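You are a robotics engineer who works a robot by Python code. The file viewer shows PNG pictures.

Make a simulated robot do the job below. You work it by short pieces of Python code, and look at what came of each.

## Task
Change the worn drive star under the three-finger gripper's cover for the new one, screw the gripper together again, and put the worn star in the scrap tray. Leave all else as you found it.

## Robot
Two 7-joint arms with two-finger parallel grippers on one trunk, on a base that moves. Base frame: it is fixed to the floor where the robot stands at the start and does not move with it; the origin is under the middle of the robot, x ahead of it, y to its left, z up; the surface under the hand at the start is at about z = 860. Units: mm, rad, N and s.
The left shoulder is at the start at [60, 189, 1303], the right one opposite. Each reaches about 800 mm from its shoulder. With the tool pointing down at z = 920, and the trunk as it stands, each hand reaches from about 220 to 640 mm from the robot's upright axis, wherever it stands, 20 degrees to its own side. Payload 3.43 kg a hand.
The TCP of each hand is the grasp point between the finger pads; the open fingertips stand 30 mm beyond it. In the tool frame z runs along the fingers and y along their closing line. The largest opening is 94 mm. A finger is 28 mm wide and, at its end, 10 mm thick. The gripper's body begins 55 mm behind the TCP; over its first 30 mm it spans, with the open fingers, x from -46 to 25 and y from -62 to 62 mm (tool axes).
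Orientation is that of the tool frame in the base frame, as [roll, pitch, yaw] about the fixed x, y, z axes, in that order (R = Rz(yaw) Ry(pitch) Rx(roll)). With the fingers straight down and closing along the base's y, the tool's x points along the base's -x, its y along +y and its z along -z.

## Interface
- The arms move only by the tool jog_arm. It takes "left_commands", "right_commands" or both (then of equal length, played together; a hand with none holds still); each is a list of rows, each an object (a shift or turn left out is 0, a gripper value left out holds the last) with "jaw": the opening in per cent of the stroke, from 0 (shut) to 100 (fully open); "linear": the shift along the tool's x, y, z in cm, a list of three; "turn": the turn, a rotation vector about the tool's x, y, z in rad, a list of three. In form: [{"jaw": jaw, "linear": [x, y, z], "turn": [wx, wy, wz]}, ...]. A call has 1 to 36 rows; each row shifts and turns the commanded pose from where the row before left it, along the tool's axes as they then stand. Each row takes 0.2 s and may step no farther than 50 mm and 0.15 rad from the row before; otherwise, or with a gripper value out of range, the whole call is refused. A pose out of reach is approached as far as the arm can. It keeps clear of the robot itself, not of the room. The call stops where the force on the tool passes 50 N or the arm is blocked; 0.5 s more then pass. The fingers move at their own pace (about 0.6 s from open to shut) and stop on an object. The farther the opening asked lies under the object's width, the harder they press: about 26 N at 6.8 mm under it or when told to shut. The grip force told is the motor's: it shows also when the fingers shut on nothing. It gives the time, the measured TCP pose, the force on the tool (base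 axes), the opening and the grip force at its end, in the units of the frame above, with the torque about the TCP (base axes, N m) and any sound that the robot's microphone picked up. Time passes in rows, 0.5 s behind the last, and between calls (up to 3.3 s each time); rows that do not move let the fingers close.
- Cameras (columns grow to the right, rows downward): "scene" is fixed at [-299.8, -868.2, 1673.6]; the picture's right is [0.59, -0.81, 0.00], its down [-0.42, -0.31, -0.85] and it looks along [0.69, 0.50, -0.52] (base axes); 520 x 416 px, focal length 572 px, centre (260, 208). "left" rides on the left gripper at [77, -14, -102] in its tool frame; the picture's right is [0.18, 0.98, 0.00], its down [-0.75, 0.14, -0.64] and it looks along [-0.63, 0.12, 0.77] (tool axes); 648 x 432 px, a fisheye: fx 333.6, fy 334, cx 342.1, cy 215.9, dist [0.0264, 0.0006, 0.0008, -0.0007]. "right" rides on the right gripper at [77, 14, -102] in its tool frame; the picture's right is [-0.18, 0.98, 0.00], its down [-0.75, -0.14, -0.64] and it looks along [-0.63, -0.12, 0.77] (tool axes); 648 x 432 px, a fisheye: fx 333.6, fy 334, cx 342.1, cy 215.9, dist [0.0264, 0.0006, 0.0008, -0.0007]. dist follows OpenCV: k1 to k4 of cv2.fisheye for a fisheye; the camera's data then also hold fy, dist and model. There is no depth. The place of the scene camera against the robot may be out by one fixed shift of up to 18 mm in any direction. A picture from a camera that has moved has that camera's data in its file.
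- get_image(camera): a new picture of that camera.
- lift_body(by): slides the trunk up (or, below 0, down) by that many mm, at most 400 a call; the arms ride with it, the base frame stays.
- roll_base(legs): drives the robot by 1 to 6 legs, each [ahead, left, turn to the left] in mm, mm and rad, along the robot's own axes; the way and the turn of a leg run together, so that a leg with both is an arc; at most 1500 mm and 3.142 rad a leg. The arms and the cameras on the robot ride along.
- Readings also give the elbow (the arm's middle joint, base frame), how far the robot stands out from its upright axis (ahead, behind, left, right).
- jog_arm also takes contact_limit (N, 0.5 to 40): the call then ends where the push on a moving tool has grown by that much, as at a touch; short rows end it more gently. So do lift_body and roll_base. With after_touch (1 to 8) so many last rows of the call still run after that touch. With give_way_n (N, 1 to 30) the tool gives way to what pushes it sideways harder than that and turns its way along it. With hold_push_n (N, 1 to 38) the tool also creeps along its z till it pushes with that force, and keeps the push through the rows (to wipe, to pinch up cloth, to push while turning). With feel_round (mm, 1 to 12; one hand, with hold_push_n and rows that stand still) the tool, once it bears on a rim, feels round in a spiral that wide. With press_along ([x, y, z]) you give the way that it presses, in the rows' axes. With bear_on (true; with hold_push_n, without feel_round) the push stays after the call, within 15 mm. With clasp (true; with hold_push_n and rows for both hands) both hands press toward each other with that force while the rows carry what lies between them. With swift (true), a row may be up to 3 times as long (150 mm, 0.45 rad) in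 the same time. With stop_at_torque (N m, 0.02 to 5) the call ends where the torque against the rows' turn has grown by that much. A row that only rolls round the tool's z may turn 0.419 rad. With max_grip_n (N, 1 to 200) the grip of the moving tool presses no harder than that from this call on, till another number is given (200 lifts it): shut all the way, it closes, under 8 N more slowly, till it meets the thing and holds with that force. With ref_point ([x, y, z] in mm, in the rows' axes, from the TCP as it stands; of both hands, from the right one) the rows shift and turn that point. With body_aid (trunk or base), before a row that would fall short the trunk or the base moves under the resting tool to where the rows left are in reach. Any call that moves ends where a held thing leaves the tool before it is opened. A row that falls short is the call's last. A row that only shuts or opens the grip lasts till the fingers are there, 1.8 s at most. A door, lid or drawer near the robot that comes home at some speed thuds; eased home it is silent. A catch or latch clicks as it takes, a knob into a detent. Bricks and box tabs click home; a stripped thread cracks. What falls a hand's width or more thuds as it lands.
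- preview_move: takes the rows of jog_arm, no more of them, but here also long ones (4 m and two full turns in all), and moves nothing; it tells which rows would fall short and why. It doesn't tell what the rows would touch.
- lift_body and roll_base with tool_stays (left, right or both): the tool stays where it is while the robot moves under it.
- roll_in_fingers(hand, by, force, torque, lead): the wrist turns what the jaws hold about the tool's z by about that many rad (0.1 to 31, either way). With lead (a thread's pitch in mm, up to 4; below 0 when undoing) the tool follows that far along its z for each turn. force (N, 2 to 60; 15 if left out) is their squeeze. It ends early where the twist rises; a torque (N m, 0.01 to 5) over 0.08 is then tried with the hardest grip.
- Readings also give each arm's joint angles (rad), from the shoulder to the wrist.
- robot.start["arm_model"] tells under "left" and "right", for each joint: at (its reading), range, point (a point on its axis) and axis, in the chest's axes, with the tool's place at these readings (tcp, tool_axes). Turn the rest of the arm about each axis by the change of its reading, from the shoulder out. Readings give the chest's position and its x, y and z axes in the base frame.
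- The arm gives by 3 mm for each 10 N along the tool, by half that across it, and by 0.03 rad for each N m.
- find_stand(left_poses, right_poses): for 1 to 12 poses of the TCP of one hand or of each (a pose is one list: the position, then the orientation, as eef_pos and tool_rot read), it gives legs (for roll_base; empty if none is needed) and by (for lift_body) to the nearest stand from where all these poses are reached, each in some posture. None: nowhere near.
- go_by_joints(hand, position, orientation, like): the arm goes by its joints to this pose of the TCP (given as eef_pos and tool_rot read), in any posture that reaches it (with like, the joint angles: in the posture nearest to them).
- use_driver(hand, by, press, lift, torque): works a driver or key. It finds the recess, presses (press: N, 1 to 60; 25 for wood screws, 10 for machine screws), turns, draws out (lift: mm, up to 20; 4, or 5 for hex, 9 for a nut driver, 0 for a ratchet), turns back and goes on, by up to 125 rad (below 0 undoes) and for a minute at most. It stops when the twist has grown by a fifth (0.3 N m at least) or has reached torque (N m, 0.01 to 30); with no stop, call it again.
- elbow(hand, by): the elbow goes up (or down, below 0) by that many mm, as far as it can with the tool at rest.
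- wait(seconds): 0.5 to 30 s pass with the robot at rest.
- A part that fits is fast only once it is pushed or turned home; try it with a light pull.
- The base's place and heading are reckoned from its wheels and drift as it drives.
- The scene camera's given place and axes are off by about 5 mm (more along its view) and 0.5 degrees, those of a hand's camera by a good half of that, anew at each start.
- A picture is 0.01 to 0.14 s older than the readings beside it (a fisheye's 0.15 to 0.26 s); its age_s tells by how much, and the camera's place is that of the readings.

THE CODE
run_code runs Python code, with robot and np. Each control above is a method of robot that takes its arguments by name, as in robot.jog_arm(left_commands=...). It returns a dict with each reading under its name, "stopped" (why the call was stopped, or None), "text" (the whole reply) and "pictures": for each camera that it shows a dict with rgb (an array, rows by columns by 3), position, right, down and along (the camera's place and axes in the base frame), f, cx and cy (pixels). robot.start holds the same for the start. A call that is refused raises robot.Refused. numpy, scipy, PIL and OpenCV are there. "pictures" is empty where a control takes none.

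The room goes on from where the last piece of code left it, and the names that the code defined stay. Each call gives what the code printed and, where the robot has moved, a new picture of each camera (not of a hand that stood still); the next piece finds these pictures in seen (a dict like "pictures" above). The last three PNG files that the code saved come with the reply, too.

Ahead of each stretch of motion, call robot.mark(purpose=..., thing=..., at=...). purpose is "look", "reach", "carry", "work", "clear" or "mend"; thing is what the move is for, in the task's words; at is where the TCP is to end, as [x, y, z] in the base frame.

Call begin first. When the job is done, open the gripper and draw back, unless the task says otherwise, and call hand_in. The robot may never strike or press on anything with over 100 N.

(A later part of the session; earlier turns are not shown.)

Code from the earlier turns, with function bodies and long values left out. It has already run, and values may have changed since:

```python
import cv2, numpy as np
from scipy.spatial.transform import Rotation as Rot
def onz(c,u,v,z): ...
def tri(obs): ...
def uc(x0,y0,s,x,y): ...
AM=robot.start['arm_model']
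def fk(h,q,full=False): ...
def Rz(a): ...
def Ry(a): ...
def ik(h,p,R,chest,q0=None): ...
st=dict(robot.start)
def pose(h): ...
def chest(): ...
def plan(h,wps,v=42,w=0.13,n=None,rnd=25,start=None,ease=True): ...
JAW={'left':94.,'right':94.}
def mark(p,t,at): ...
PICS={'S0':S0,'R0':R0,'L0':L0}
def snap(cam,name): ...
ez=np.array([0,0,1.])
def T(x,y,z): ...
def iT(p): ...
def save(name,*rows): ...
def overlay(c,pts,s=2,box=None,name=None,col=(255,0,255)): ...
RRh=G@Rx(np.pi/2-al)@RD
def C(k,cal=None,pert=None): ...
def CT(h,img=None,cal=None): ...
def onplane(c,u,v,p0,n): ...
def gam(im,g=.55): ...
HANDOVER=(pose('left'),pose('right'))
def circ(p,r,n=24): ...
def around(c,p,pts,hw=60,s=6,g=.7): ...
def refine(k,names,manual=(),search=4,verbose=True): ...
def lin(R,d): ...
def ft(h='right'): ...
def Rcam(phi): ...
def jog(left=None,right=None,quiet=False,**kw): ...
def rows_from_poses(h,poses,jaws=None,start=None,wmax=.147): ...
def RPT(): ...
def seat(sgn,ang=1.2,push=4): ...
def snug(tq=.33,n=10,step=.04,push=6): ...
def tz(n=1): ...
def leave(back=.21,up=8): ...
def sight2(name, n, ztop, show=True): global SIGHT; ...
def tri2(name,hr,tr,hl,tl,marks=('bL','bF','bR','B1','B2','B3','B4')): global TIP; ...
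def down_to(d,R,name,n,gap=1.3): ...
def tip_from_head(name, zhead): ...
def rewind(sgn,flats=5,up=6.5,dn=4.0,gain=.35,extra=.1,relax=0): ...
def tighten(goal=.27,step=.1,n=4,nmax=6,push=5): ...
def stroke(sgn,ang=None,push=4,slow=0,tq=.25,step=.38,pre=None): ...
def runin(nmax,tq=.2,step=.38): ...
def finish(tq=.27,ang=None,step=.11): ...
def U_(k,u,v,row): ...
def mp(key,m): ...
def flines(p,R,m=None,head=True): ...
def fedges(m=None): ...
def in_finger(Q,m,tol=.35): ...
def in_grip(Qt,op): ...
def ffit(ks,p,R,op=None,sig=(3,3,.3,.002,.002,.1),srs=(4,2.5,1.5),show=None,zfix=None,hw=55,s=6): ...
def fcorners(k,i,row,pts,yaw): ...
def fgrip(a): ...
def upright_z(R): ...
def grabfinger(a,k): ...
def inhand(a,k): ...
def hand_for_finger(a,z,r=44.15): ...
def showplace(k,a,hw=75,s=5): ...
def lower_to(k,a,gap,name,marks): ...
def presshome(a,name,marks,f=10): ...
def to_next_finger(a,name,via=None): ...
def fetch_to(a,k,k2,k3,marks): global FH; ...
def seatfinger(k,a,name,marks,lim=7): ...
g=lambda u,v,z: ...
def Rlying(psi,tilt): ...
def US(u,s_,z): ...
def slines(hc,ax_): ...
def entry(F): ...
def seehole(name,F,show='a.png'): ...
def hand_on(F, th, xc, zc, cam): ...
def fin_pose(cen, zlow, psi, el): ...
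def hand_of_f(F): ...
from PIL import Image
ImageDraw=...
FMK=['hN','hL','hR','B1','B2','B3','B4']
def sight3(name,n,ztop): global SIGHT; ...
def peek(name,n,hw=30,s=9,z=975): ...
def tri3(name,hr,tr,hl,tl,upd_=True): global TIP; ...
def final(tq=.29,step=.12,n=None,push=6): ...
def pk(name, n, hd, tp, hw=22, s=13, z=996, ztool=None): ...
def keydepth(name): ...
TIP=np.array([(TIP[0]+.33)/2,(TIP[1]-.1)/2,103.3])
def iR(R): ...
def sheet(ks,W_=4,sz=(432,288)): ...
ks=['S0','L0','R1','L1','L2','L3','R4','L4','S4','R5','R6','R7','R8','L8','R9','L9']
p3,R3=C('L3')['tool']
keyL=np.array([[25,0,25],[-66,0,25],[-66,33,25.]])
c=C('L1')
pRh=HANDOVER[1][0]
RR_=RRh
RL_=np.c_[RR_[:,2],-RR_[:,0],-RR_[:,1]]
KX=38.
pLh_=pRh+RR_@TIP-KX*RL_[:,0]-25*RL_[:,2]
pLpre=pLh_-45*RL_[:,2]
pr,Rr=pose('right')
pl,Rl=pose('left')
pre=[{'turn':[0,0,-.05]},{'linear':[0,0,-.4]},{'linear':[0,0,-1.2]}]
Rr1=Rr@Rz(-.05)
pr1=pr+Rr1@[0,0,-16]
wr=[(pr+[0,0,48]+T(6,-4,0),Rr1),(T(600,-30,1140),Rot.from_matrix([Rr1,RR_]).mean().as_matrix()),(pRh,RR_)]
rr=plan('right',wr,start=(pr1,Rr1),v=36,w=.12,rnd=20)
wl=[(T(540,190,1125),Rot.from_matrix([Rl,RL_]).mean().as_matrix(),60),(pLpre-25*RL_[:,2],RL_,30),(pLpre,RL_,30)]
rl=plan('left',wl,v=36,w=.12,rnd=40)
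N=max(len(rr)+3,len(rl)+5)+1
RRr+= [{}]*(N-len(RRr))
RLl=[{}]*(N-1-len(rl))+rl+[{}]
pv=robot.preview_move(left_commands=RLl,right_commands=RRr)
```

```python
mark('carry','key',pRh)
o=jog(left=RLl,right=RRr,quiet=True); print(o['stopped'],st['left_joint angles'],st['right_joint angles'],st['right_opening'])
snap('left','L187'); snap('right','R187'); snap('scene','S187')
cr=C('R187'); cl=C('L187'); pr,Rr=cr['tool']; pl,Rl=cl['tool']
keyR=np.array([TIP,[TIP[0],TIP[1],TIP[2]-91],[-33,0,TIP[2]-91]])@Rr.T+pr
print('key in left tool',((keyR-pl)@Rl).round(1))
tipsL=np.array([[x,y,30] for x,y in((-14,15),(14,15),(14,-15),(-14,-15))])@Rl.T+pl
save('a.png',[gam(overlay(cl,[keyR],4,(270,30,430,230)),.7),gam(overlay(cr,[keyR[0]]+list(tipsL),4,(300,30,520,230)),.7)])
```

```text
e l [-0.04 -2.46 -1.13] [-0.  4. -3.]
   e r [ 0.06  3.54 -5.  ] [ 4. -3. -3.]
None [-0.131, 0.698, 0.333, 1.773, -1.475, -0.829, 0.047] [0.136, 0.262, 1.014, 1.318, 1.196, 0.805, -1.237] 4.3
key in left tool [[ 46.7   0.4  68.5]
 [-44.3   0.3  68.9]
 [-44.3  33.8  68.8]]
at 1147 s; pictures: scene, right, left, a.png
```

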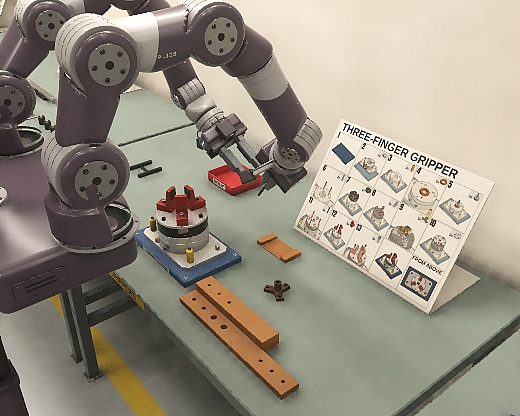

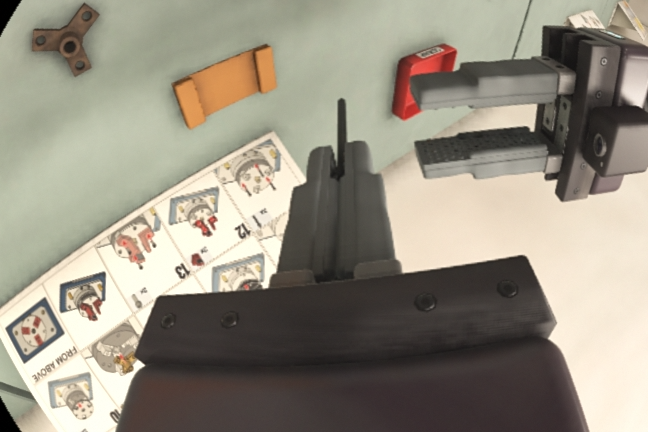

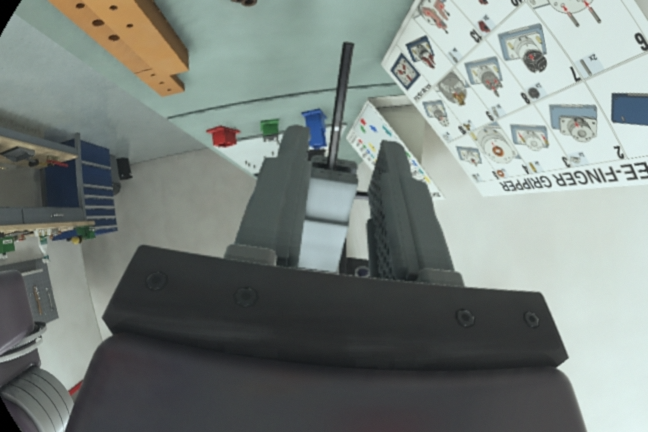

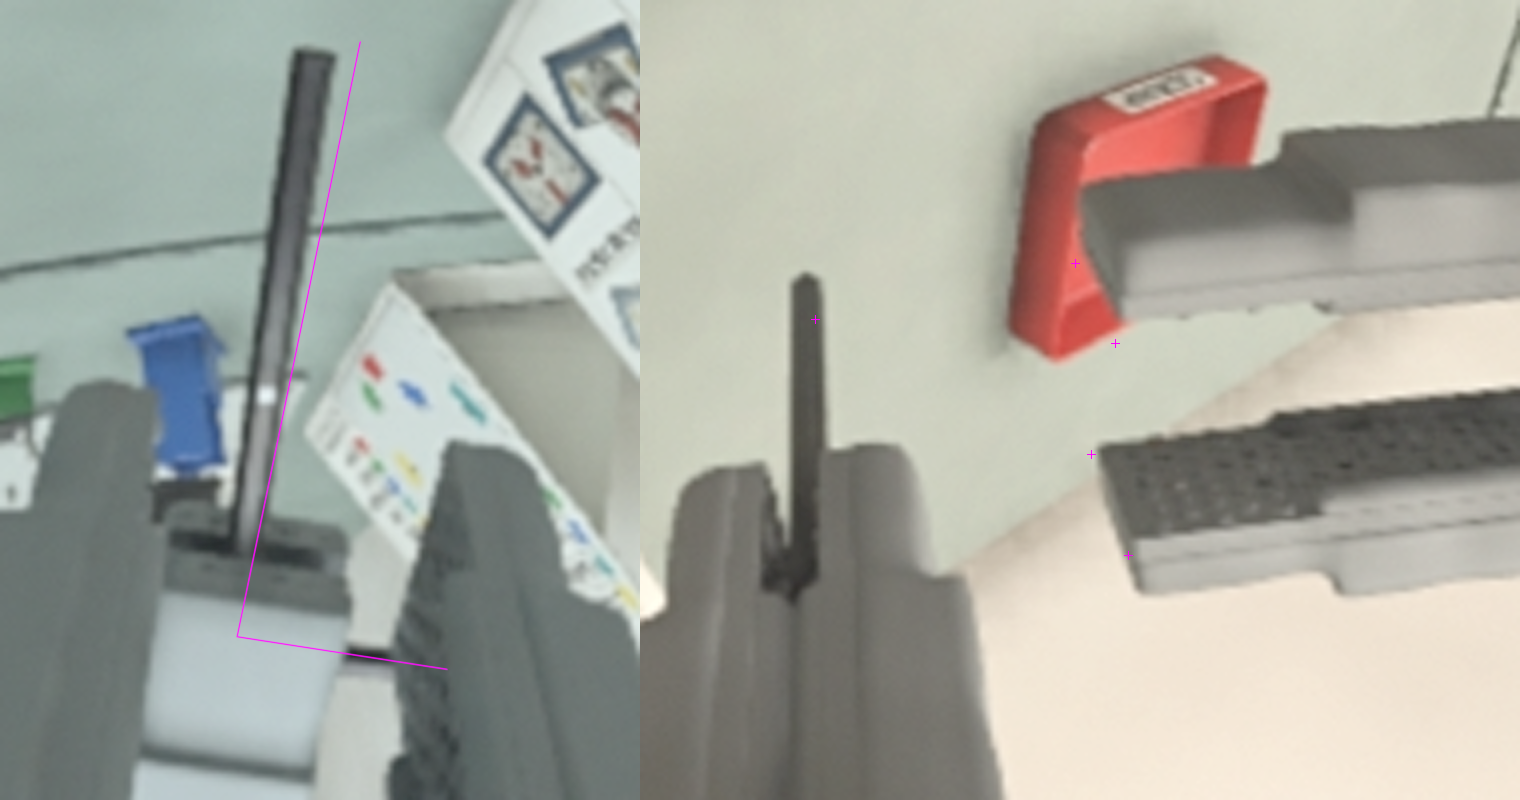

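```python
ul=uc(270,30,4,314,54); ur=uc(300,30,4,805-640,284)
pt,res=tri([(cl,*ul),(cr,*ur)]); print(res,'tip in L',(Rl.T@(pt-pl)).round(1),'in R',(Rr.T@(pt-pr)).round(1))
zk=(Rl.T@(pt-pl))[2]
pts=[onplane(CT('left'),*uc(270,30,4,x,y),np.array([0,0,zk]),ez) for x,y in((314,54),(291,215),(266,397),(246,540),(370,657))]
print(np.round(pts,1))
a_=np.polyfit([p[0] for p in pts[:4]],[p[1] for p in pts[:4]],1); print(a_)
# depth of the key from the right camera: its y in the right tool
print([onplane(CT('right'),*uc(300,30,4,x-640,y),np.array([x0,0,0.]),np.array([1.,0,0])).round(1) for x,y,x0 in((805,284,5.2),(807,430,3.),(803,540,1.5))])
```

```text
[array([-1.8, -1.1]), array([0.4, 1.5])] tip in L [44.4 -5.7 68.7] in R [  6.5  -0.2 100.9]
[[ 44.   -4.7  68.7]
 [ 22.8  -3.6  68.7]
 [ -3.5  -2.2  68.7]
 [-26.8  -1.1  68.7]
 [-44.2  21.3  68.7]]
[-0.05 -2.43]
[array([  5.2,  -0.8, 107.5]), array([ 3. , -0.5, 57.4]), array([ 1.5, -1.1, 31.8])]
at 1147 s; pictures: none, as the robot has not moved
```

```python
dl=np.array([6.,-2.73,68.7-23.5]); Rn=Rl@Rz(-.05); pn=pl+Rl@dl
mark('reach','key',pn)
rows=[{'linear':[.6,-.273,1.2],'turn':[0,0,-.05]},{'linear':[0,0,1.6],'jaw':26/.94},{'linear':[0,0,1.1],'jaw':20/.94},{'linear':[0,0,(dl[2]-39)/10],'jaw':16/.94},{}]
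o=jog(left=rows,quiet=True); print(o['stopped']); ft('left'); ft('right')
snap('left','L188'); snap('right','R188')
cr=C('R188'); cl=C('L188'); pr,Rr=cr['tool']; pl,Rl=cl['tool']
kl=np.array([[38,0,23.5],[-53,0,23.5]])@Rl.T+pl
save('a.png',[gam(overlay(cl,[kl],5,(300,40,400,200)),.7),gam(overlay(cr,[],5,(290,50,420,210)),.7)])
```

```text
e l [ 0.67 -0.28 -2.18] [-1.  8.  1.]
None
   F tool [-0.6   0.1  -0.21] T tool [-0.01 -0.02  0.01] q7 0.072 z 1066.5 open 15.2
   F tool [ 0.03  0.26 -0.2 ] T tool [-0.01  0.03 -0.05] q7 -1.237 z 1100.1 open 4.3
at 1148 s; pictures: scene, left, a.png
```

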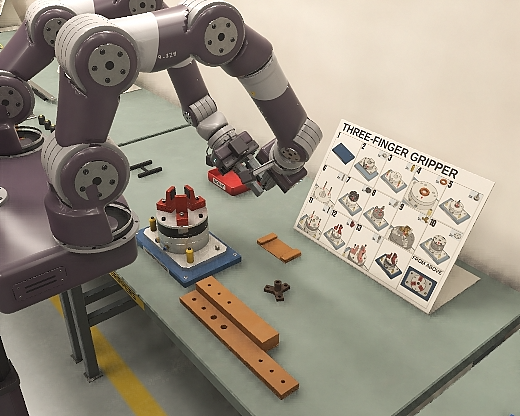

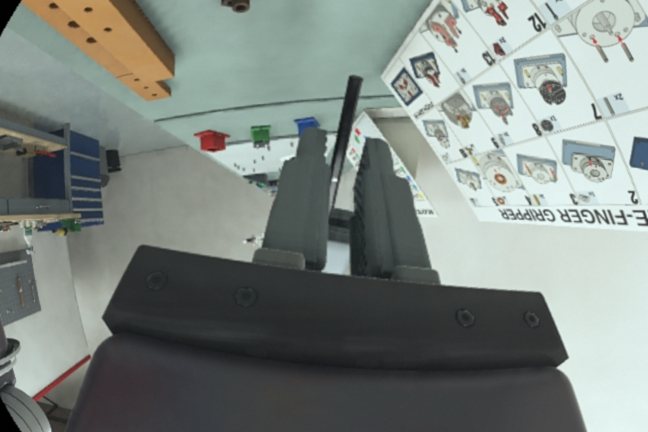

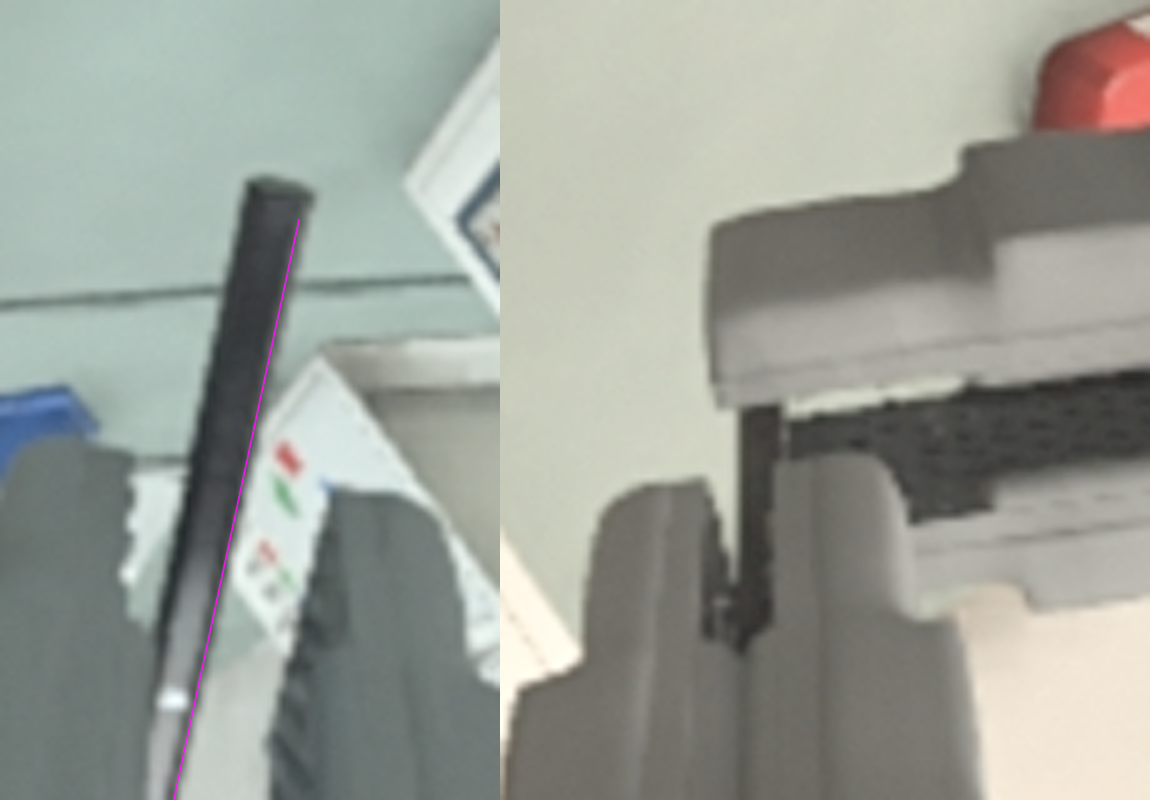

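```python
o=jog(left=[{'linear':[0,-.13,.18],'jaw':12/.94},{'jaw':0},{},{}],quiet=True); print(o['stopped'],st['left_finger_force']); ft('left'); ft('right')
snap('left','L189'); snap('right','R189')
cr=C('R189'); cl=C('L189'); pr,Rr=cr['tool']; pl,Rl=cl['tool']
kl=np.array([[38,0,23.5],[-53,0,23.5]])@Rl.T+pl
save('a.png',[gam(overlay(cl,[kl],5,(300,40,400,200)),.7),gam(overlay(cr,[],5,(290,50,420,210)),.7)])
```

```text
e l [-0.5   0.04 -2.33] [-3.  8. -0.]
None 26.0
   F tool [ 0.89 -0.06 -2.25] T tool [-0.02 -0.11  0.03] q7 0.066 z 1064.9 open 4.8
   F tool [ 1.   -2.41  0.44] T tool [ 0.03  0.08 -0.  ] q7 -1.234 z 1099.9 open 4.3
at 1149 s; pictures: scene, left, a.png
```

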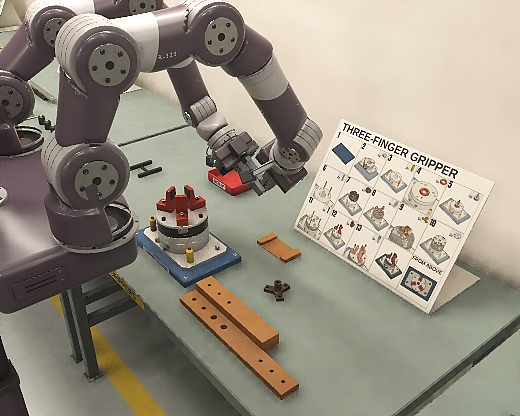

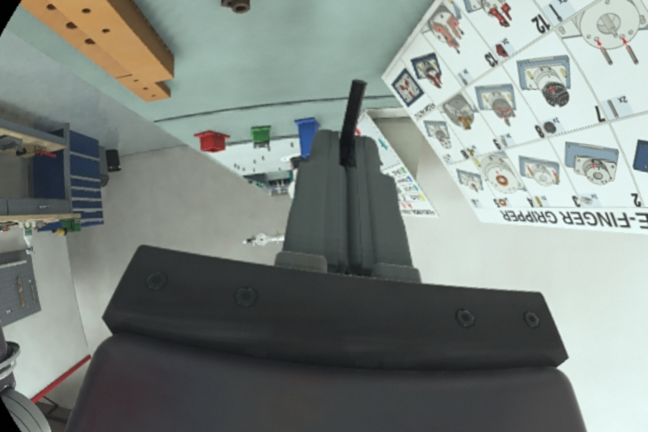

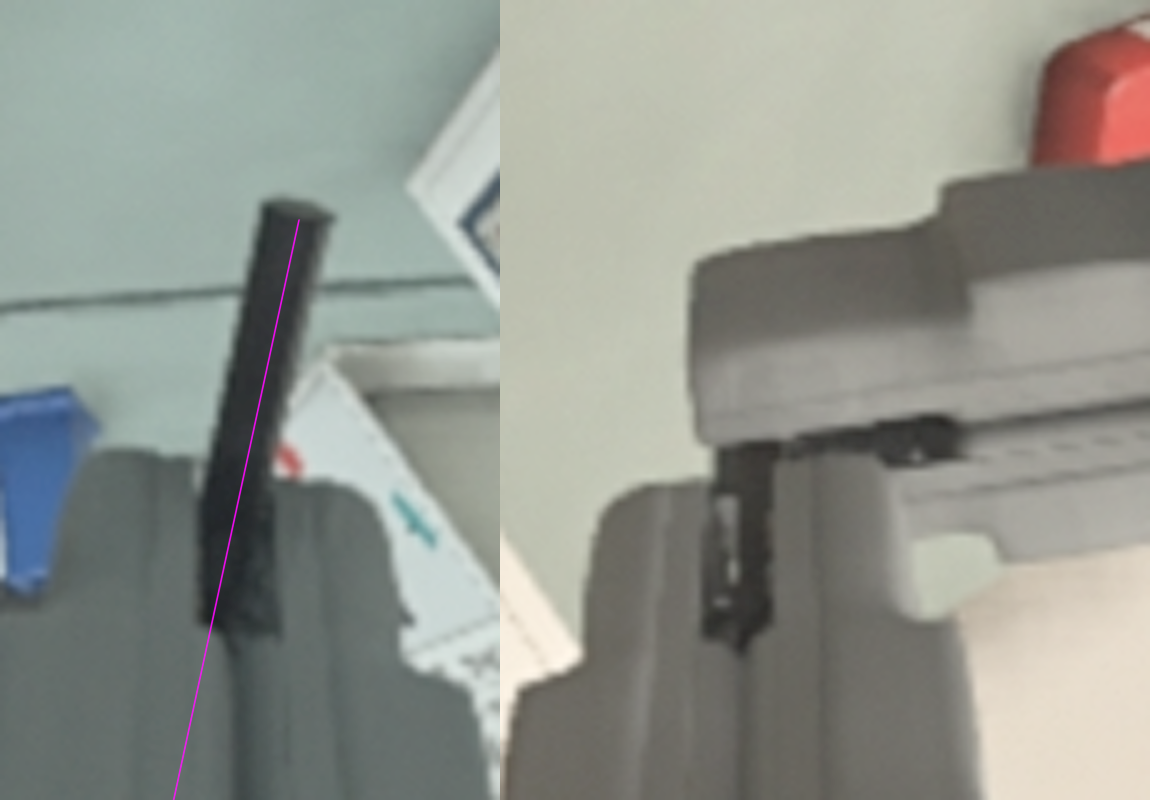

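```python
pr,Rr=pose('right'); pl,Rl=pose('left')
pRend=T(480,-340,1130); RRend=Rcam(180)
JAW['right']=30.
rr=[{'jaw':30/.94}]+plan('right',[(pr-55*Rr[:,2],Rr,34),(pRend,RRend,94)],v=40,w=.13,rnd=25)
RKp=Rcam(92); pK=T(674,-56.5,900)
rl=plan('left',[(T(660,-56,990),Rot.from_matrix([Rl,RKp,RKp]).mean().as_matrix()),(pK+[0,0,45],RKp),(pK+[0,0,16],RKp)],v=30,w=.12,rnd=25)
RLl=[{}]*4+rl+[{}]; N=max(len(RLl),len(rr)); RLl+=[{}]*(N-len(RLl)); RRr=rr+[{}]*(N-len(rr))
pv=robot.preview_move(left_commands=RLl,right_commands=RRr); print(N,pv['text'][:500])
if 'every row' in pv['text']:
    mark('carry','key',pK+[0,0,16])
    o=jog(left=RLl,right=RRr,quiet=True); print(o['stopped'],st['left_joint angles'],st['left_opening']); ft('left')
    snap('left','L190'); snap('right','R190'); refine('L190',['B1','B2','B3','B4'],search=5)
    cl=C('L190'); pl,Rl=cl['tool']; kl=np.array([[39,0,24.5],[-52,0,24.5],[-52,33,24.5]])@Rl.T+pl; print([iT(k).round(1) for k in kl])
    bars=[np.array([T(x,y,873.5) for x,y in((665.5,a),(716,a),(716,b),(665.5,b),(665.5,a))]) for a,b in((-8,-27.5),(-95.5,-114.7))]
    save('a.png',[gam(overlay(cl,[kl]+bars,4,(290,30,490,230)),.7),around(C('R190'),T(690,-60,885),[kl]+bars,50,8)])
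```

```text
16 left hand would fall short: row 12, 13 (row 12: joint 5 at its end (1 is at the shoulder); short by 12.0 mm and 0.07 rad; another posture of the arm reaches the last pose; with body_aid the robot looks for a place from which the rows are in reach)
at 1149 s; pictures: scene
```

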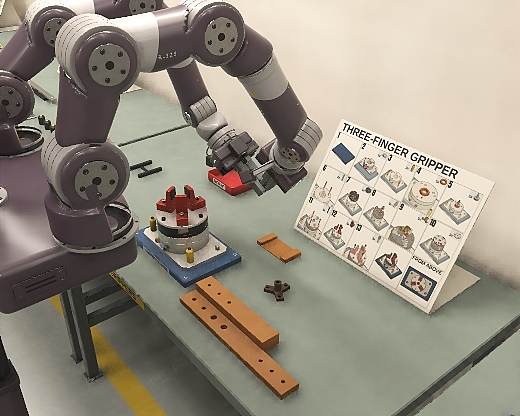

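```python
print(AM['left']['range'])
el=np.array(st['left_elbow']); wr_=pl-Rl[:,2]*260; f_=(wr_-el)/np.linalg.norm(wr_-el); print('forearm',iT(f_),iT(el))
def tiltto(R,zdir):
    z=np.array(zdir)/np.linalg.norm(zdir); return Rot.align_vectors([z],[R[:,2]])[0].as_matrix()@R
res=[]
for fx,fy in((.3,-.45),(.45,-.45),(.45,-.3),(.55,-.4),(.35,-.3),(.6,-.5),(0,0)):
    Rm=tiltto(RKp,T(fx,fy,-1)-T(0,0,0))
    for zm in(1030,990):
        rl=plan('left',[(T(660,-56,zm),Rm),(pK+[0,0,45],RKp),(pK+[0,0,16],RKp)],v=30,w=.12,rnd=25)
        RLl=[{}]*4+rl+[{}]; N=max(len(RLl),len(rr)); RLl+=[{}]*(N-len(RLl)); RRr=rr+[{}]*(N-len(rr))
        pv=robot.preview_move(left_commands=RLl,right_commands=RRr); print(fx,fy,zm,N,pv['text'][:140])
```

```text
[[-2.25147, 2.25147], [-0.31416, 2.70526], [-0.45379, 1.65806], [0.03491, 2.56563], [-2.86234, 2.86234], [-2.00713, 0.95993], [-3.00197, 3.00197]]
forearm [ 0.44  0.06 -0.9 ] [ 478.57  131.83 1440.5 ]
0.3 -0.45 1030 16 left hand would fall short: row 12, 13 (row 12: joint 5 at its end (1 is at the shoulder); short by 16.0 mm and 0.087 rad; another posture o
0.3 -0.45 990 16 left hand would fall short: row 12, 13 (row 12: joint 5 at its end (1 is at the shoulder); short by 9.0 mm and 0.087 rad; another posture of
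0.45 -0.45 1030 17 left hand would fall short: row 12, 13, 14 (row 12: joint 5 at its end (1 is at the shoulder); short by 3.0 mm and 0.017 rad; another postur
0.45 -0.45 990 17 left hand would fall short: row 13, 14 (row 13: joint 5 at its end (1 is at the shoulder); short by 9.0 mm and 0.105 rad; another posture of
0.45 -0.3 1030 17 left hand would fall short: row 12, 13, 14 (row 12: joint 5 at its end (1 is at the shoulder); short by 17.0 mm and 0.105 rad; another postu
0.45 -0.3 990 17 left hand would fall short: row 11, 12, 13, 14 (row 11: the arm can't take that pose from this posture; short by 4.0 mm and 0.035 rad; anoth
0.55 -0.4 1030 18 left hand would fall short: row 13, 14, 15 (row 13: joint 5 at its end (1 is at the shoulder); short by 12.0 mm and 0.087 rad; another postu
0.55 -0.4 990 18 left hand would fall short: row 13, 14, 15 (row 13: joint 5 at its end (1 is at the shoulder); short by 6.0 mm and 0.07 rad; another posture
0.35 -0.3 1030 16 left hand would fall short: row 11, 12, 13, 14 (row 11: joint 5 at its end (1 is at the shoulder); short by 6.0 mm and 0.035 rad; another po
0.35 -0.3 990 16 left hand would fall short: row 12, 13, 14 (row 12: joint 5 at its end (1 is at the shoulder); short by 13.0 mm and 0.122 rad; another postu
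0.6 -0.5 1030 18 left hand would fall short: row 13, 14, 15 (row 13: joint 5 at its end (1 is at the shoulder); short by 7.0 mm and 0.052 rad; another postur
0.6 -0.5 990 18 left hand would fall short: row 13, 14, 15 (row 13: joint 5 at its end (1 is at the shoulder); short by 4.0 mm and 0.052 rad; another postur
0 0 1030 18 left hand would fall short: row 11, 12, 13 (row 11: joint 5 at its end (1 is at the shoulder); short by 3.0 mm and 0.052 rad; another postur
0 0 990 17 left hand would fall short: row 12, 13 (row 12: joint 3, 5 at its end (1 is at the shoulder); short by 11.0 mm and 0.14 rad; another posture
at 1149 s; pictures: scene
```

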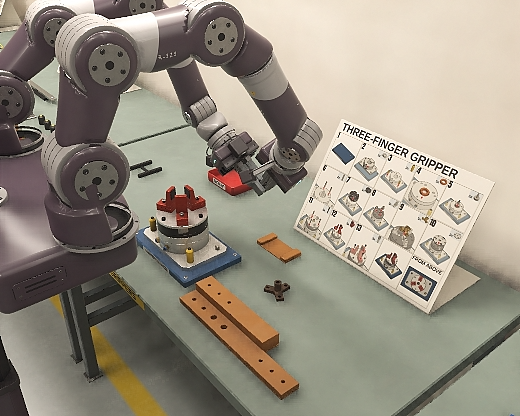

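```python
cp,cR=chest(); q0=np.array(st['left_joint angles'])
pA=pK+[0,0,50]
q1,e=ik('left',pA,RKp,chest(),[q0[0],q0[1],q0[2],q0[3],0,.4,-1.3]); print(q1.round(2),e)
def FKb(h,q):
    a,b=fk(h,q); return cp+cR@a,cR@b
def jpath(h,q0,q1,p0,R0,p1,R1,ts):
    a0,b0=FKb(h,q0); a1,b1=FKb(h,q1); out=[]
    e0=Rot.from_matrix(R0@b0.T).as_rotvec(); e1=Rot.from_matrix(R1@b1.T).as_rotvec()
    for t in ts:
        a,b=FKb(h,q0+(q1-q0)*t); out.append((a+(p0-a0)*(1-t)+(p1-a1)*t,Rot.from_rotvec(e0*(1-t)+e1*t).as_matrix()@b))
    return out
for n in(11,13):
    ts=np.arange(1,n+1)/n; ts=.75*ts+.25*(ts*ts*(3-2*ts))
    ps=jpath('left',q0,q1,pl,Rl,pA,RKp,ts)
    ps2=ps+[(pK+[0,0,30],RKp),(pK+[0,0,16],RKp)]
    rl=rows_from_poses('left',ps2,start=(pl,Rl))
    print([round(np.linalg.norm(r_['turn']),3) for r_ in rl])
    RLl=[{}]*4+rl+[{}]; N=max(len(RLl),len(rr)); RLl+=[{}]*(N-len(RLl)); RRr=rr+[{}]*(N-len(rr))
    pv=robot.preview_move(left_commands=RLl,right_commands=RRr); print(n,N,pv['text'][:200])
for p_,R_ in ps: print(iT(p_).round(),iT(R_[:,2]).round(2))
```

```text
[-0.47  1.32  0.08  1.01  0.    0.74 -1.05] 0.00129787951209282
[np.float64(0.134), np.float64(0.141), np.float64(0.141), np.float64(0.135), np.float64(0.126), np.float64(0.118), np.float64(0.112), np.float64(0.111), np.float64(0.111), np.float64(0.111), np.float64(0.107), np.float64(0.0), np.float64(0.0)]
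11 18 every row is in reach
[np.float64(0.113), np.float64(0.119), np.float64(0.12), np.float64(0.118), np.float64(0.112), np.float64(0.106), np.float64(0.1), np.float64(0.095), np.float64(0.094), np.float64(0.094), np.float64(0.094), np.float64(0.094), np.float64(0.09), np.float64(0.0), np.float64(0.0)]
13 20 every row is in reach
[ 657.  -49. 1054.] [ 0.26 -0.71 -0.65]
[ 682.  -44. 1043.] [ 0.34 -0.64 -0.69]
[ 706.  -38. 1033.] [ 0.41 -0.55 -0.73]
[ 725.  -30. 1022.] [ 0.46 -0.45 -0.76]
[ 739.  -22. 1012.] [ 0.49 -0.35 -0.8 ]
[ 748.  -16. 1001.] [ 0.49 -0.25 -0.83]
[750. -12. 991.] [ 0.47 -0.16 -0.87]
[746. -11. 981.] [ 0.42 -0.08 -0.9 ]
[736. -14. 972.] [ 0.35 -0.03 -0.94]
[723. -21. 963.] [ 0.27  0.   -0.96]
[707. -31. 957.] [ 0.18  0.02 -0.98]
[691. -43. 952.] [ 0.09  0.01 -1.  ]
[674. -56. 950.] [-0.  0. -1.]
at 1149 s; pictures: scene
```

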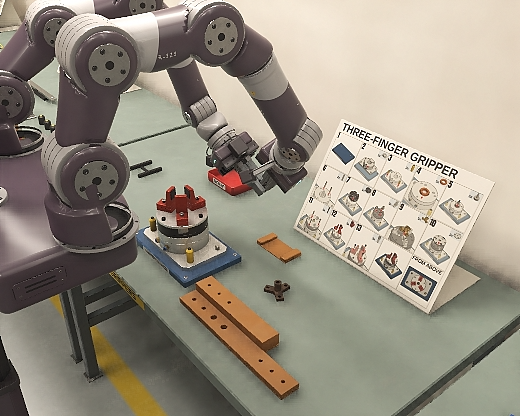

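```python
n=11; ts=np.arange(1,n+1)/n; ts=.75*ts+.25*(ts*ts*(3-2*ts))
ps=jpath('left',q0,q1,pl,Rl,pA,RKp,ts)
ok=False
for bl in(.15,.35,.55):
    ps2=[(bl*p_+(1-bl)*(pl+(pA-pl)*t),R_) for (p_,R_),t in zip(ps,ts)]+[(pK+[0,0,30],RKp),(pK+[0,0,16],RKp)]
    rl=rows_from_poses('left',ps2,start=(pl,Rl))
    RLl=[{}]*4+rl+[{}]; N=max(len(RLl),len(rr)); RLl+=[{}]*(N-len(RLl)); RRr=rr+[{}]*(N-len(rr))
    pv=robot.preview_move(left_commands=RLl,right_commands=RRr); print(bl,N,pv['text'][:200])
    if 'every row' in pv['text']: ok=True; break
if ok:
    mark('carry','key',pK+[0,0,16])
    o=jog(left=RLl,right=RRr,quiet=True); print(o['stopped'],st['left_joint angles'],st['left_opening']); ft('left')
    snap('left','L190'); snap('right','R190'); refine('L190',['B1','B2','B3','B4'],search=5)
    cl=C('L190'); pl,Rl=cl['tool']; kl=np.array([[39,0,24.5],[-52,0,24.5],[-52,33,24.5]])@Rl.T+pl; print([iT(k).round(1) for k in kl])
    bars=[np.array([T(x,y,873.5) for x,y in((665.5,a),(716,a),(716,b),(665.5,b),(665.5,a))]) for a,b in((-8,-27.5),(-95.5,-114.7))]
    save('a.png',[gam(overlay(cl,[kl]+bars,4,(290,30,490,230)),.7),around(C('R190'),T(690,-60,885),[kl]+bars,50,8)])
```

```text
0.15 18 left hand would fall short: row 12, 13, 14, 15 (row 12: the arm can't take that pose from this posture; short by 9.0 mm and 0.087 rad; another posture of the arm reaches the last pose; with body_aid t
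0.35 18 every row is in reach
   e l [ 0.16 -1.56 -2.58] [-4.  5. -1.]
   e r [-2.09  4.28 -3.58] [ 9. -3. -5.]
None [-0.478, 1.351, 0.141, 0.915, -0.005, 0.728, -1.049] 4.8
   F tool [-0.53 -0.08 -0.9 ] T tool [ 0.01 -0.02 -0.01] q7 -1.049 z 916.1 open 4.8
L190 B3 [-0.1   0.25] 35 True; 
L190 pert [ 0.04 -0.24  0.02] [-0.03  0.    0.08] res [[0.0, 0.0]]
[array([674.4, -18.7, 891.2]), array([ 677.5, -109.6,  891.2]), array([ 710.5, -108.5,  891.4])]
at 1155 s; pictures: scene, right, left, a.png
```

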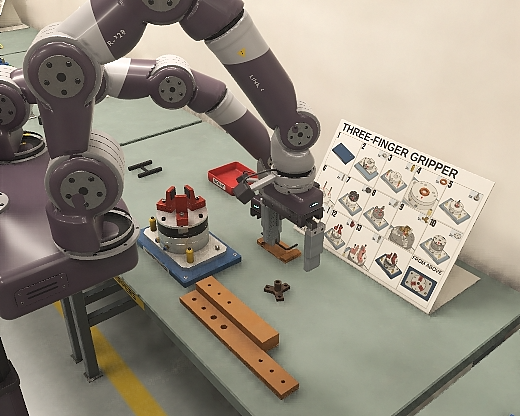

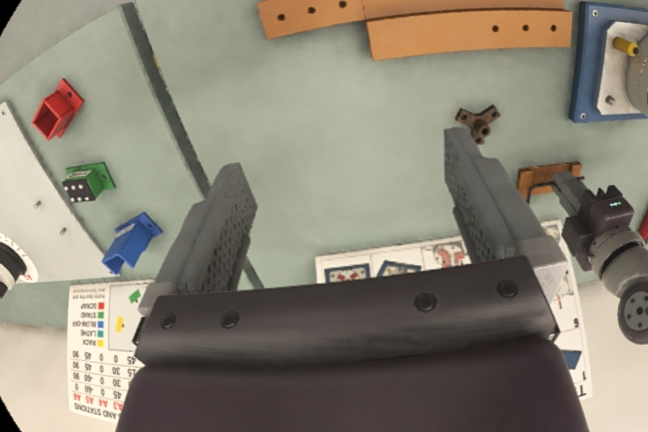

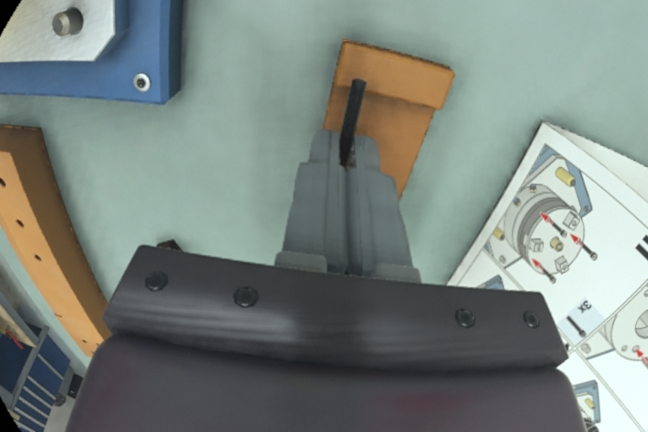

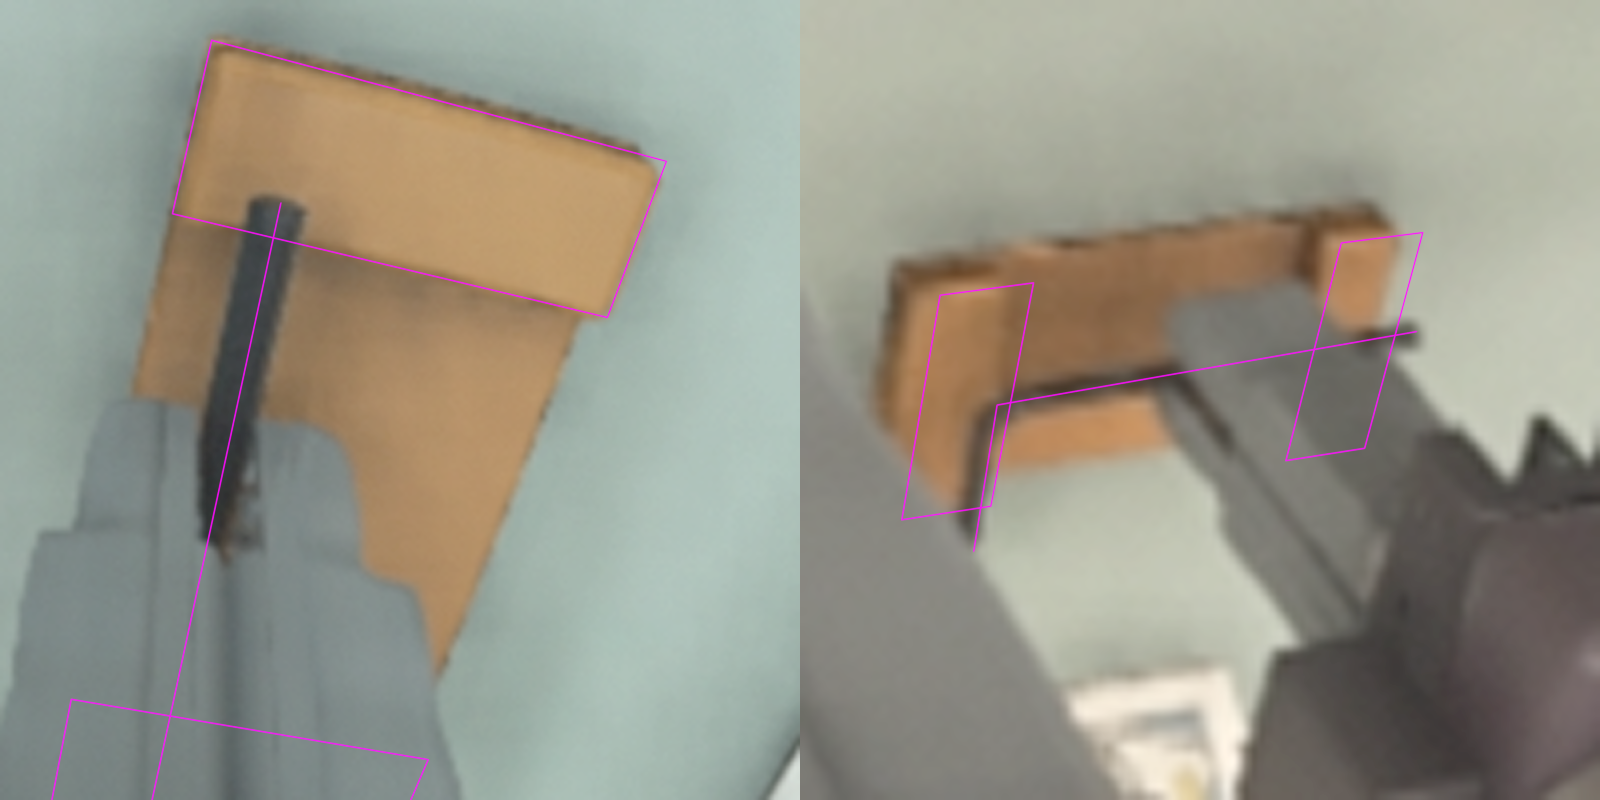

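```python
mark('carry','key',pK)
d=T(-1.5,1.3,0)-T(0,0,0)
o=jog(left=[lin(Rl,[d[0],d[1],-6]),lin(Rl,[0,0,-5])],quiet=True)
z0=pose('left')[0][2]
o=jog(left=[lin(Rl,[0,0,-2.2])]*4,contact_limit=2.5,quiet=True); print(o['stopped'],z0,pose('left')[0][2]); ft('left')
snap('left','L191'); snap('right','R191'); refine('L191',['B3'],search=5,verbose=False)
cl=C('L191'); pl,Rl=cl['tool']; kl=np.array([[39,0,24.5],[-52,0,24.5],[-52,33,24.5]])@Rl.T+pl; print([iT(k).round(1) for k in kl])
save('a.png',[gam(overlay(cl,[kl]+bars,4,(290,30,490,230)),.7),around(C('R191'),T(690,-60,885),[],50,8)])
```

```text
e l [-1.25 -1.5  -1.98] [-2. -0. -1.]
stopped in row 4 (left hand): the force on the tool changed by as much as was asked; the commanded pose now lies on the row's line, as far along as the tool got 905.7 897.5
   F tool [-0.26 -0.65 -1.3 ] T tool [ 0.02 -0.01 -0.  ] q7 -1.052 z 897.5 open 4.8
[array([671.3, -16.5, 873.4]), array([ 674.3, -107.5,  873.4]), array([ 707.3, -106.4,  873.6])]
at 1158 s; pictures: scene, left, a.png
```

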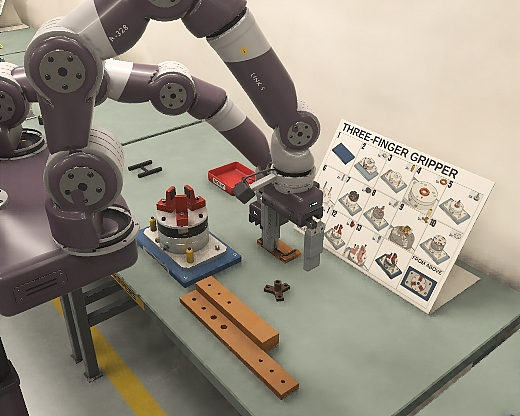

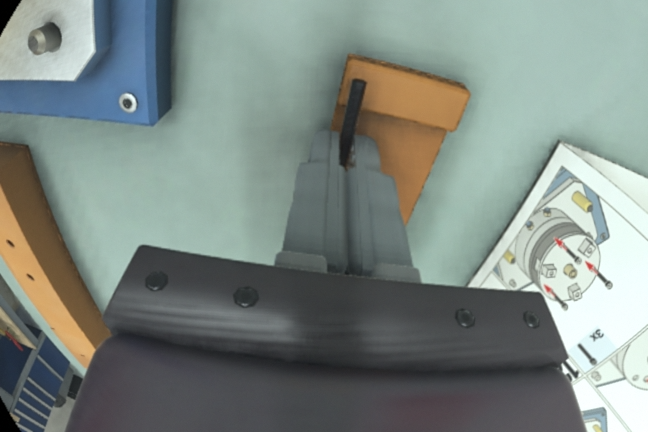

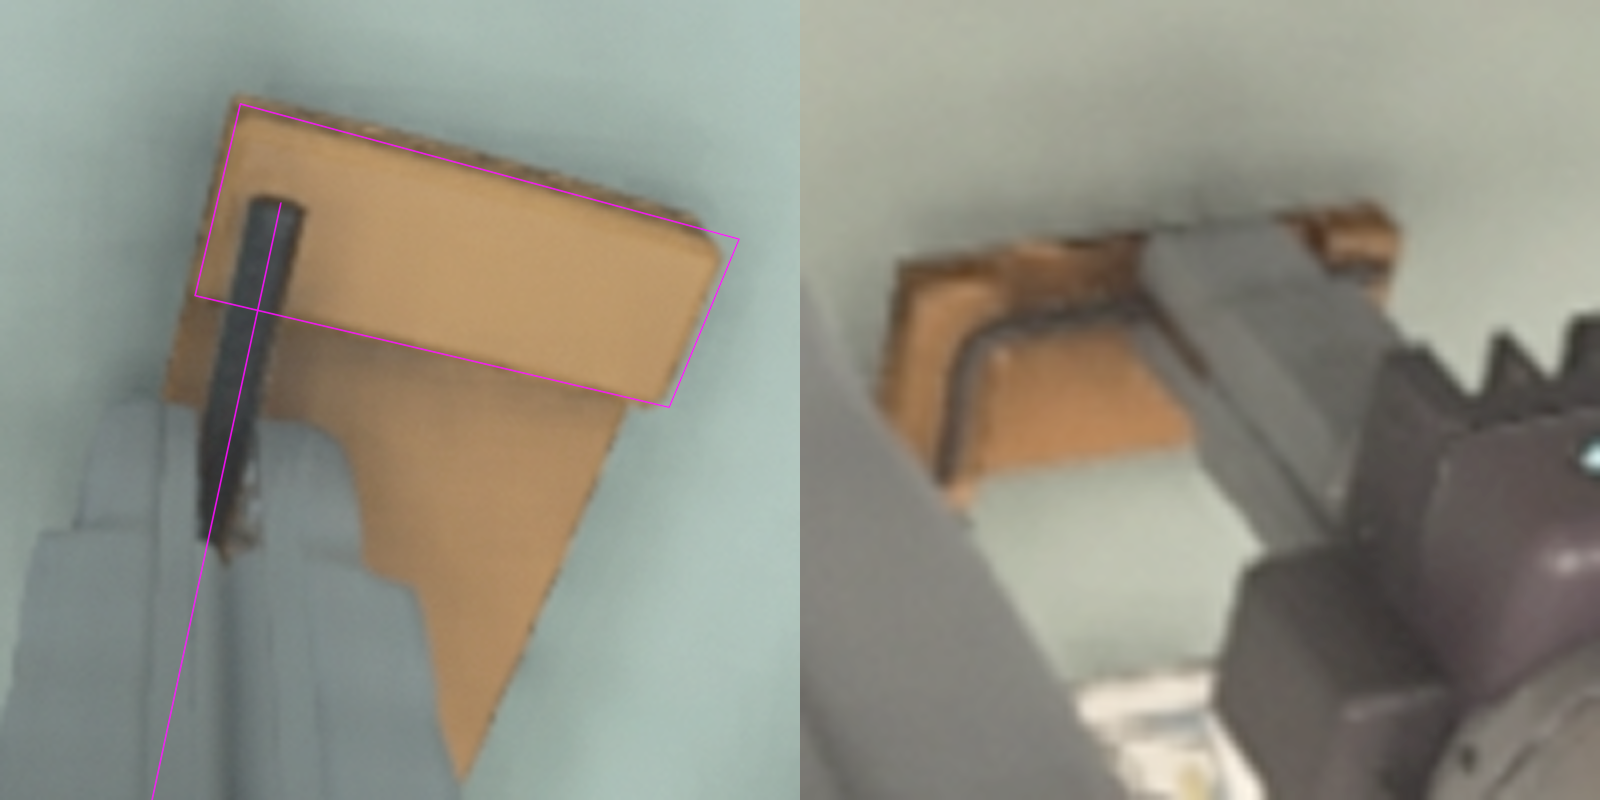

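```python
for k in('R179','R180','R182','R186'): refine(k,FMK,search=5,verbose=False)
ps_=T(585.5,-185.5,888.5)
ims=[around(C(k),ps_-[0,0,10],[circ(ps_,7.75),circ(T(585.5,-185.5,868),38)],32,7) for k in('R179','R182','R187','R191')]
save('a.png',ims)
tr=lambda z,x0,x1,y0,y1:np.array([T(x0,y0,z),T(x1,y0,z),T(x1,y1,z),T(x0,y1,z),T(x0,y0,z)])
TR=[tr(885,750,860,217,343)]
save('b.png',[around(C(k),T(804,280,875),TR,70,4) for k in('R186','R180','L1')])
def Rtilt(phi,t):
    return Rcam(phi)@Ry(-t)
print(iR(Rtilt(189,.25)).round(2))
for t in(0,.1,.15,.2,.25,.3):
    q,e=ik('left',T(802,280,908),Rtilt(189,t),chest(),st['left_joint angles']); print(t,q.round(2),round(e,1))
```

```text
[[-0.96 -0.16  0.24]
 [-0.15  0.99  0.04]
 [-0.25  0.   -0.97]]
0 [ 0.16  1.8  -0.21  0.5   0.    0.96  0.  ] 24.2
0.1 [ 0.16  1.85 -0.21  0.42  0.    0.96  0.  ] 9.3
0.15 [ 0.16  1.87 -0.21  0.36  0.    0.96  0.  ] 2.2
0.2 [ 0.16  1.69 -0.06  0.53  0.    0.78  0.  ] 0.0
0.25 [0.16 1.59 0.03 0.64 0.   0.64 0.  ] 0.0
0.3 [0.16 1.52 0.08 0.71 0.   0.52 0.  ] 0.0
at 1158 s; pictures: a.png, b.png
```

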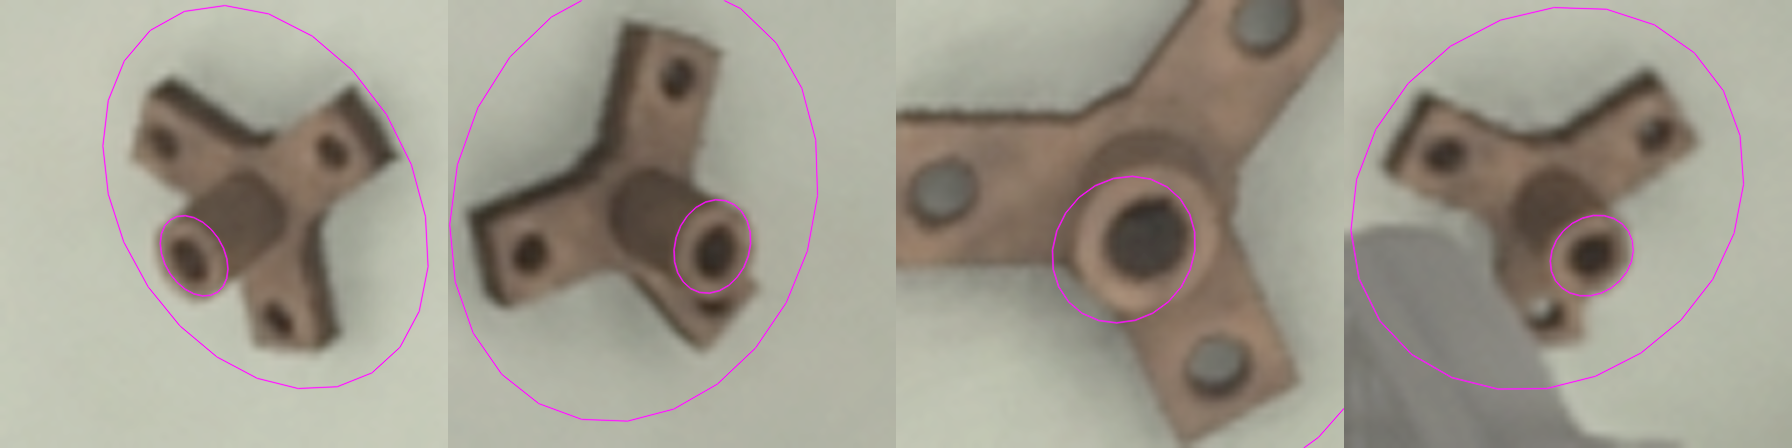

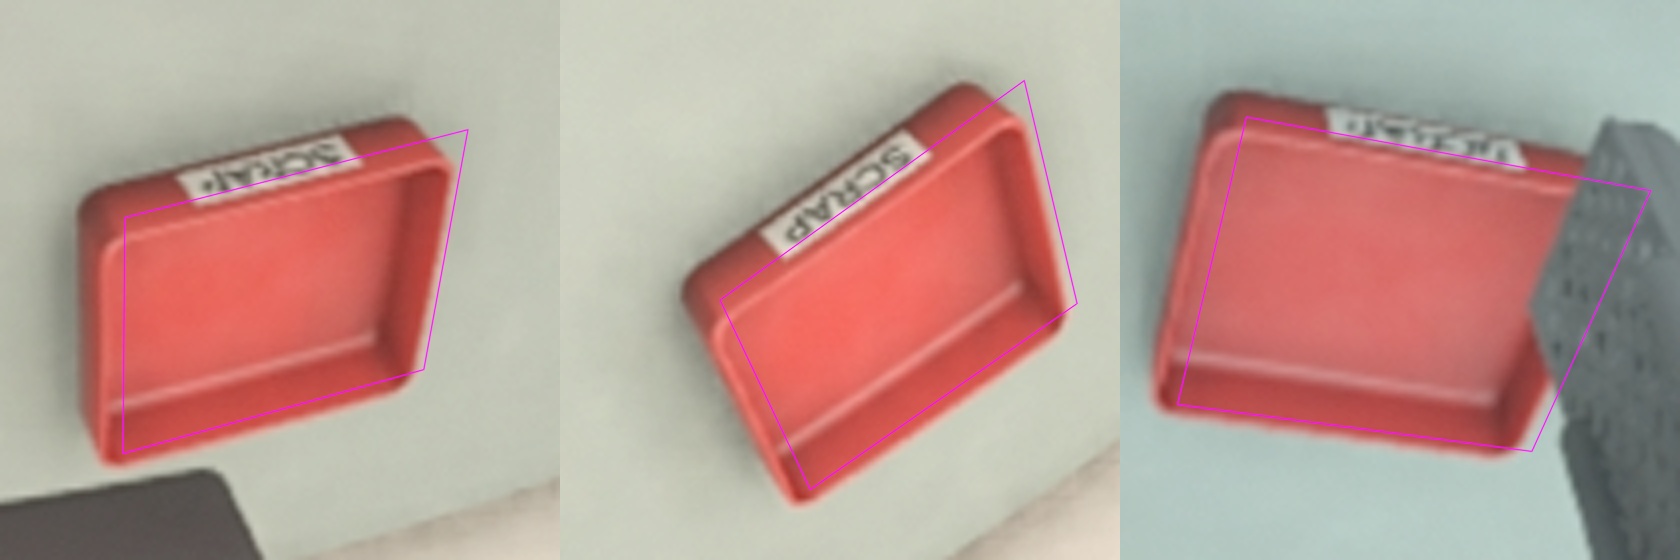

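```python
RS=Rtilt(140,.24); hubp=T(585.5,-185.5,880); pS=hubp-24*RS[:,2]; pSpre=pS+[0,0,32]
pl,Rl=pose('left'); JAW['left']=22.
rows=[{'jaw':22/.94},lin(Rl,[0,0,8])]+plan('left',[(pl+[0,0,55],Rl,26),(pS+[0,0,58],RS,44),(pSpre,RS,44)],start=(pl+[0,0,8],Rl),v=34,w=.13,rnd=22)+[{}]
pv=robot.preview_move(left_commands=rows); print(len(rows),pv['text'][:300])
if 'every row' in pv['text']:
    mark('clear','key',pl+[0,0,8])
    o=jog(left=rows[:2],quiet=True); print(o['stopped']); ft('left')
    mark('reach','worn star',pS)
    o=jog(left=rows[2:],quiet=True); print(o['stopped'],st['left_joint angles'])
    snap('left','L192'); snap('right','R192')
    save('a.png',[around(C('L192'),ps_-[0,0,10],[circ(ps_,7.75),circ(T(585.5,-185.5,867),33),circ(T(585.5,-185.5,867),7.75)],85,5),around(C('R192'),T(690,-60,875),[],53,8)[:850]] if False else around(C('L192'),ps_-[0,0,10],[circ(ps_,7.75),circ(T(585.5,-185.5,867),33),circ(T(585.5,-185.5,867),7.75)],85,5))
```

```text
14 every row is in reach
   e l [0.53 0.35 0.8 ] [0. 0. 0.]
None
   F tool [-0.56  0.24  0.  ] T tool [ 0.01  0.02 -0.01] q7 -1.051 z 906.3 open 21.7
   e l [ 1.17 -2.14 -0.01] [1. 0. 6.]
None [-0.785, 1.154, 0.305, 1.14, -0.079, 0.307, 0.171]
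at 1161 s; pictures: scene, left, a.png
```

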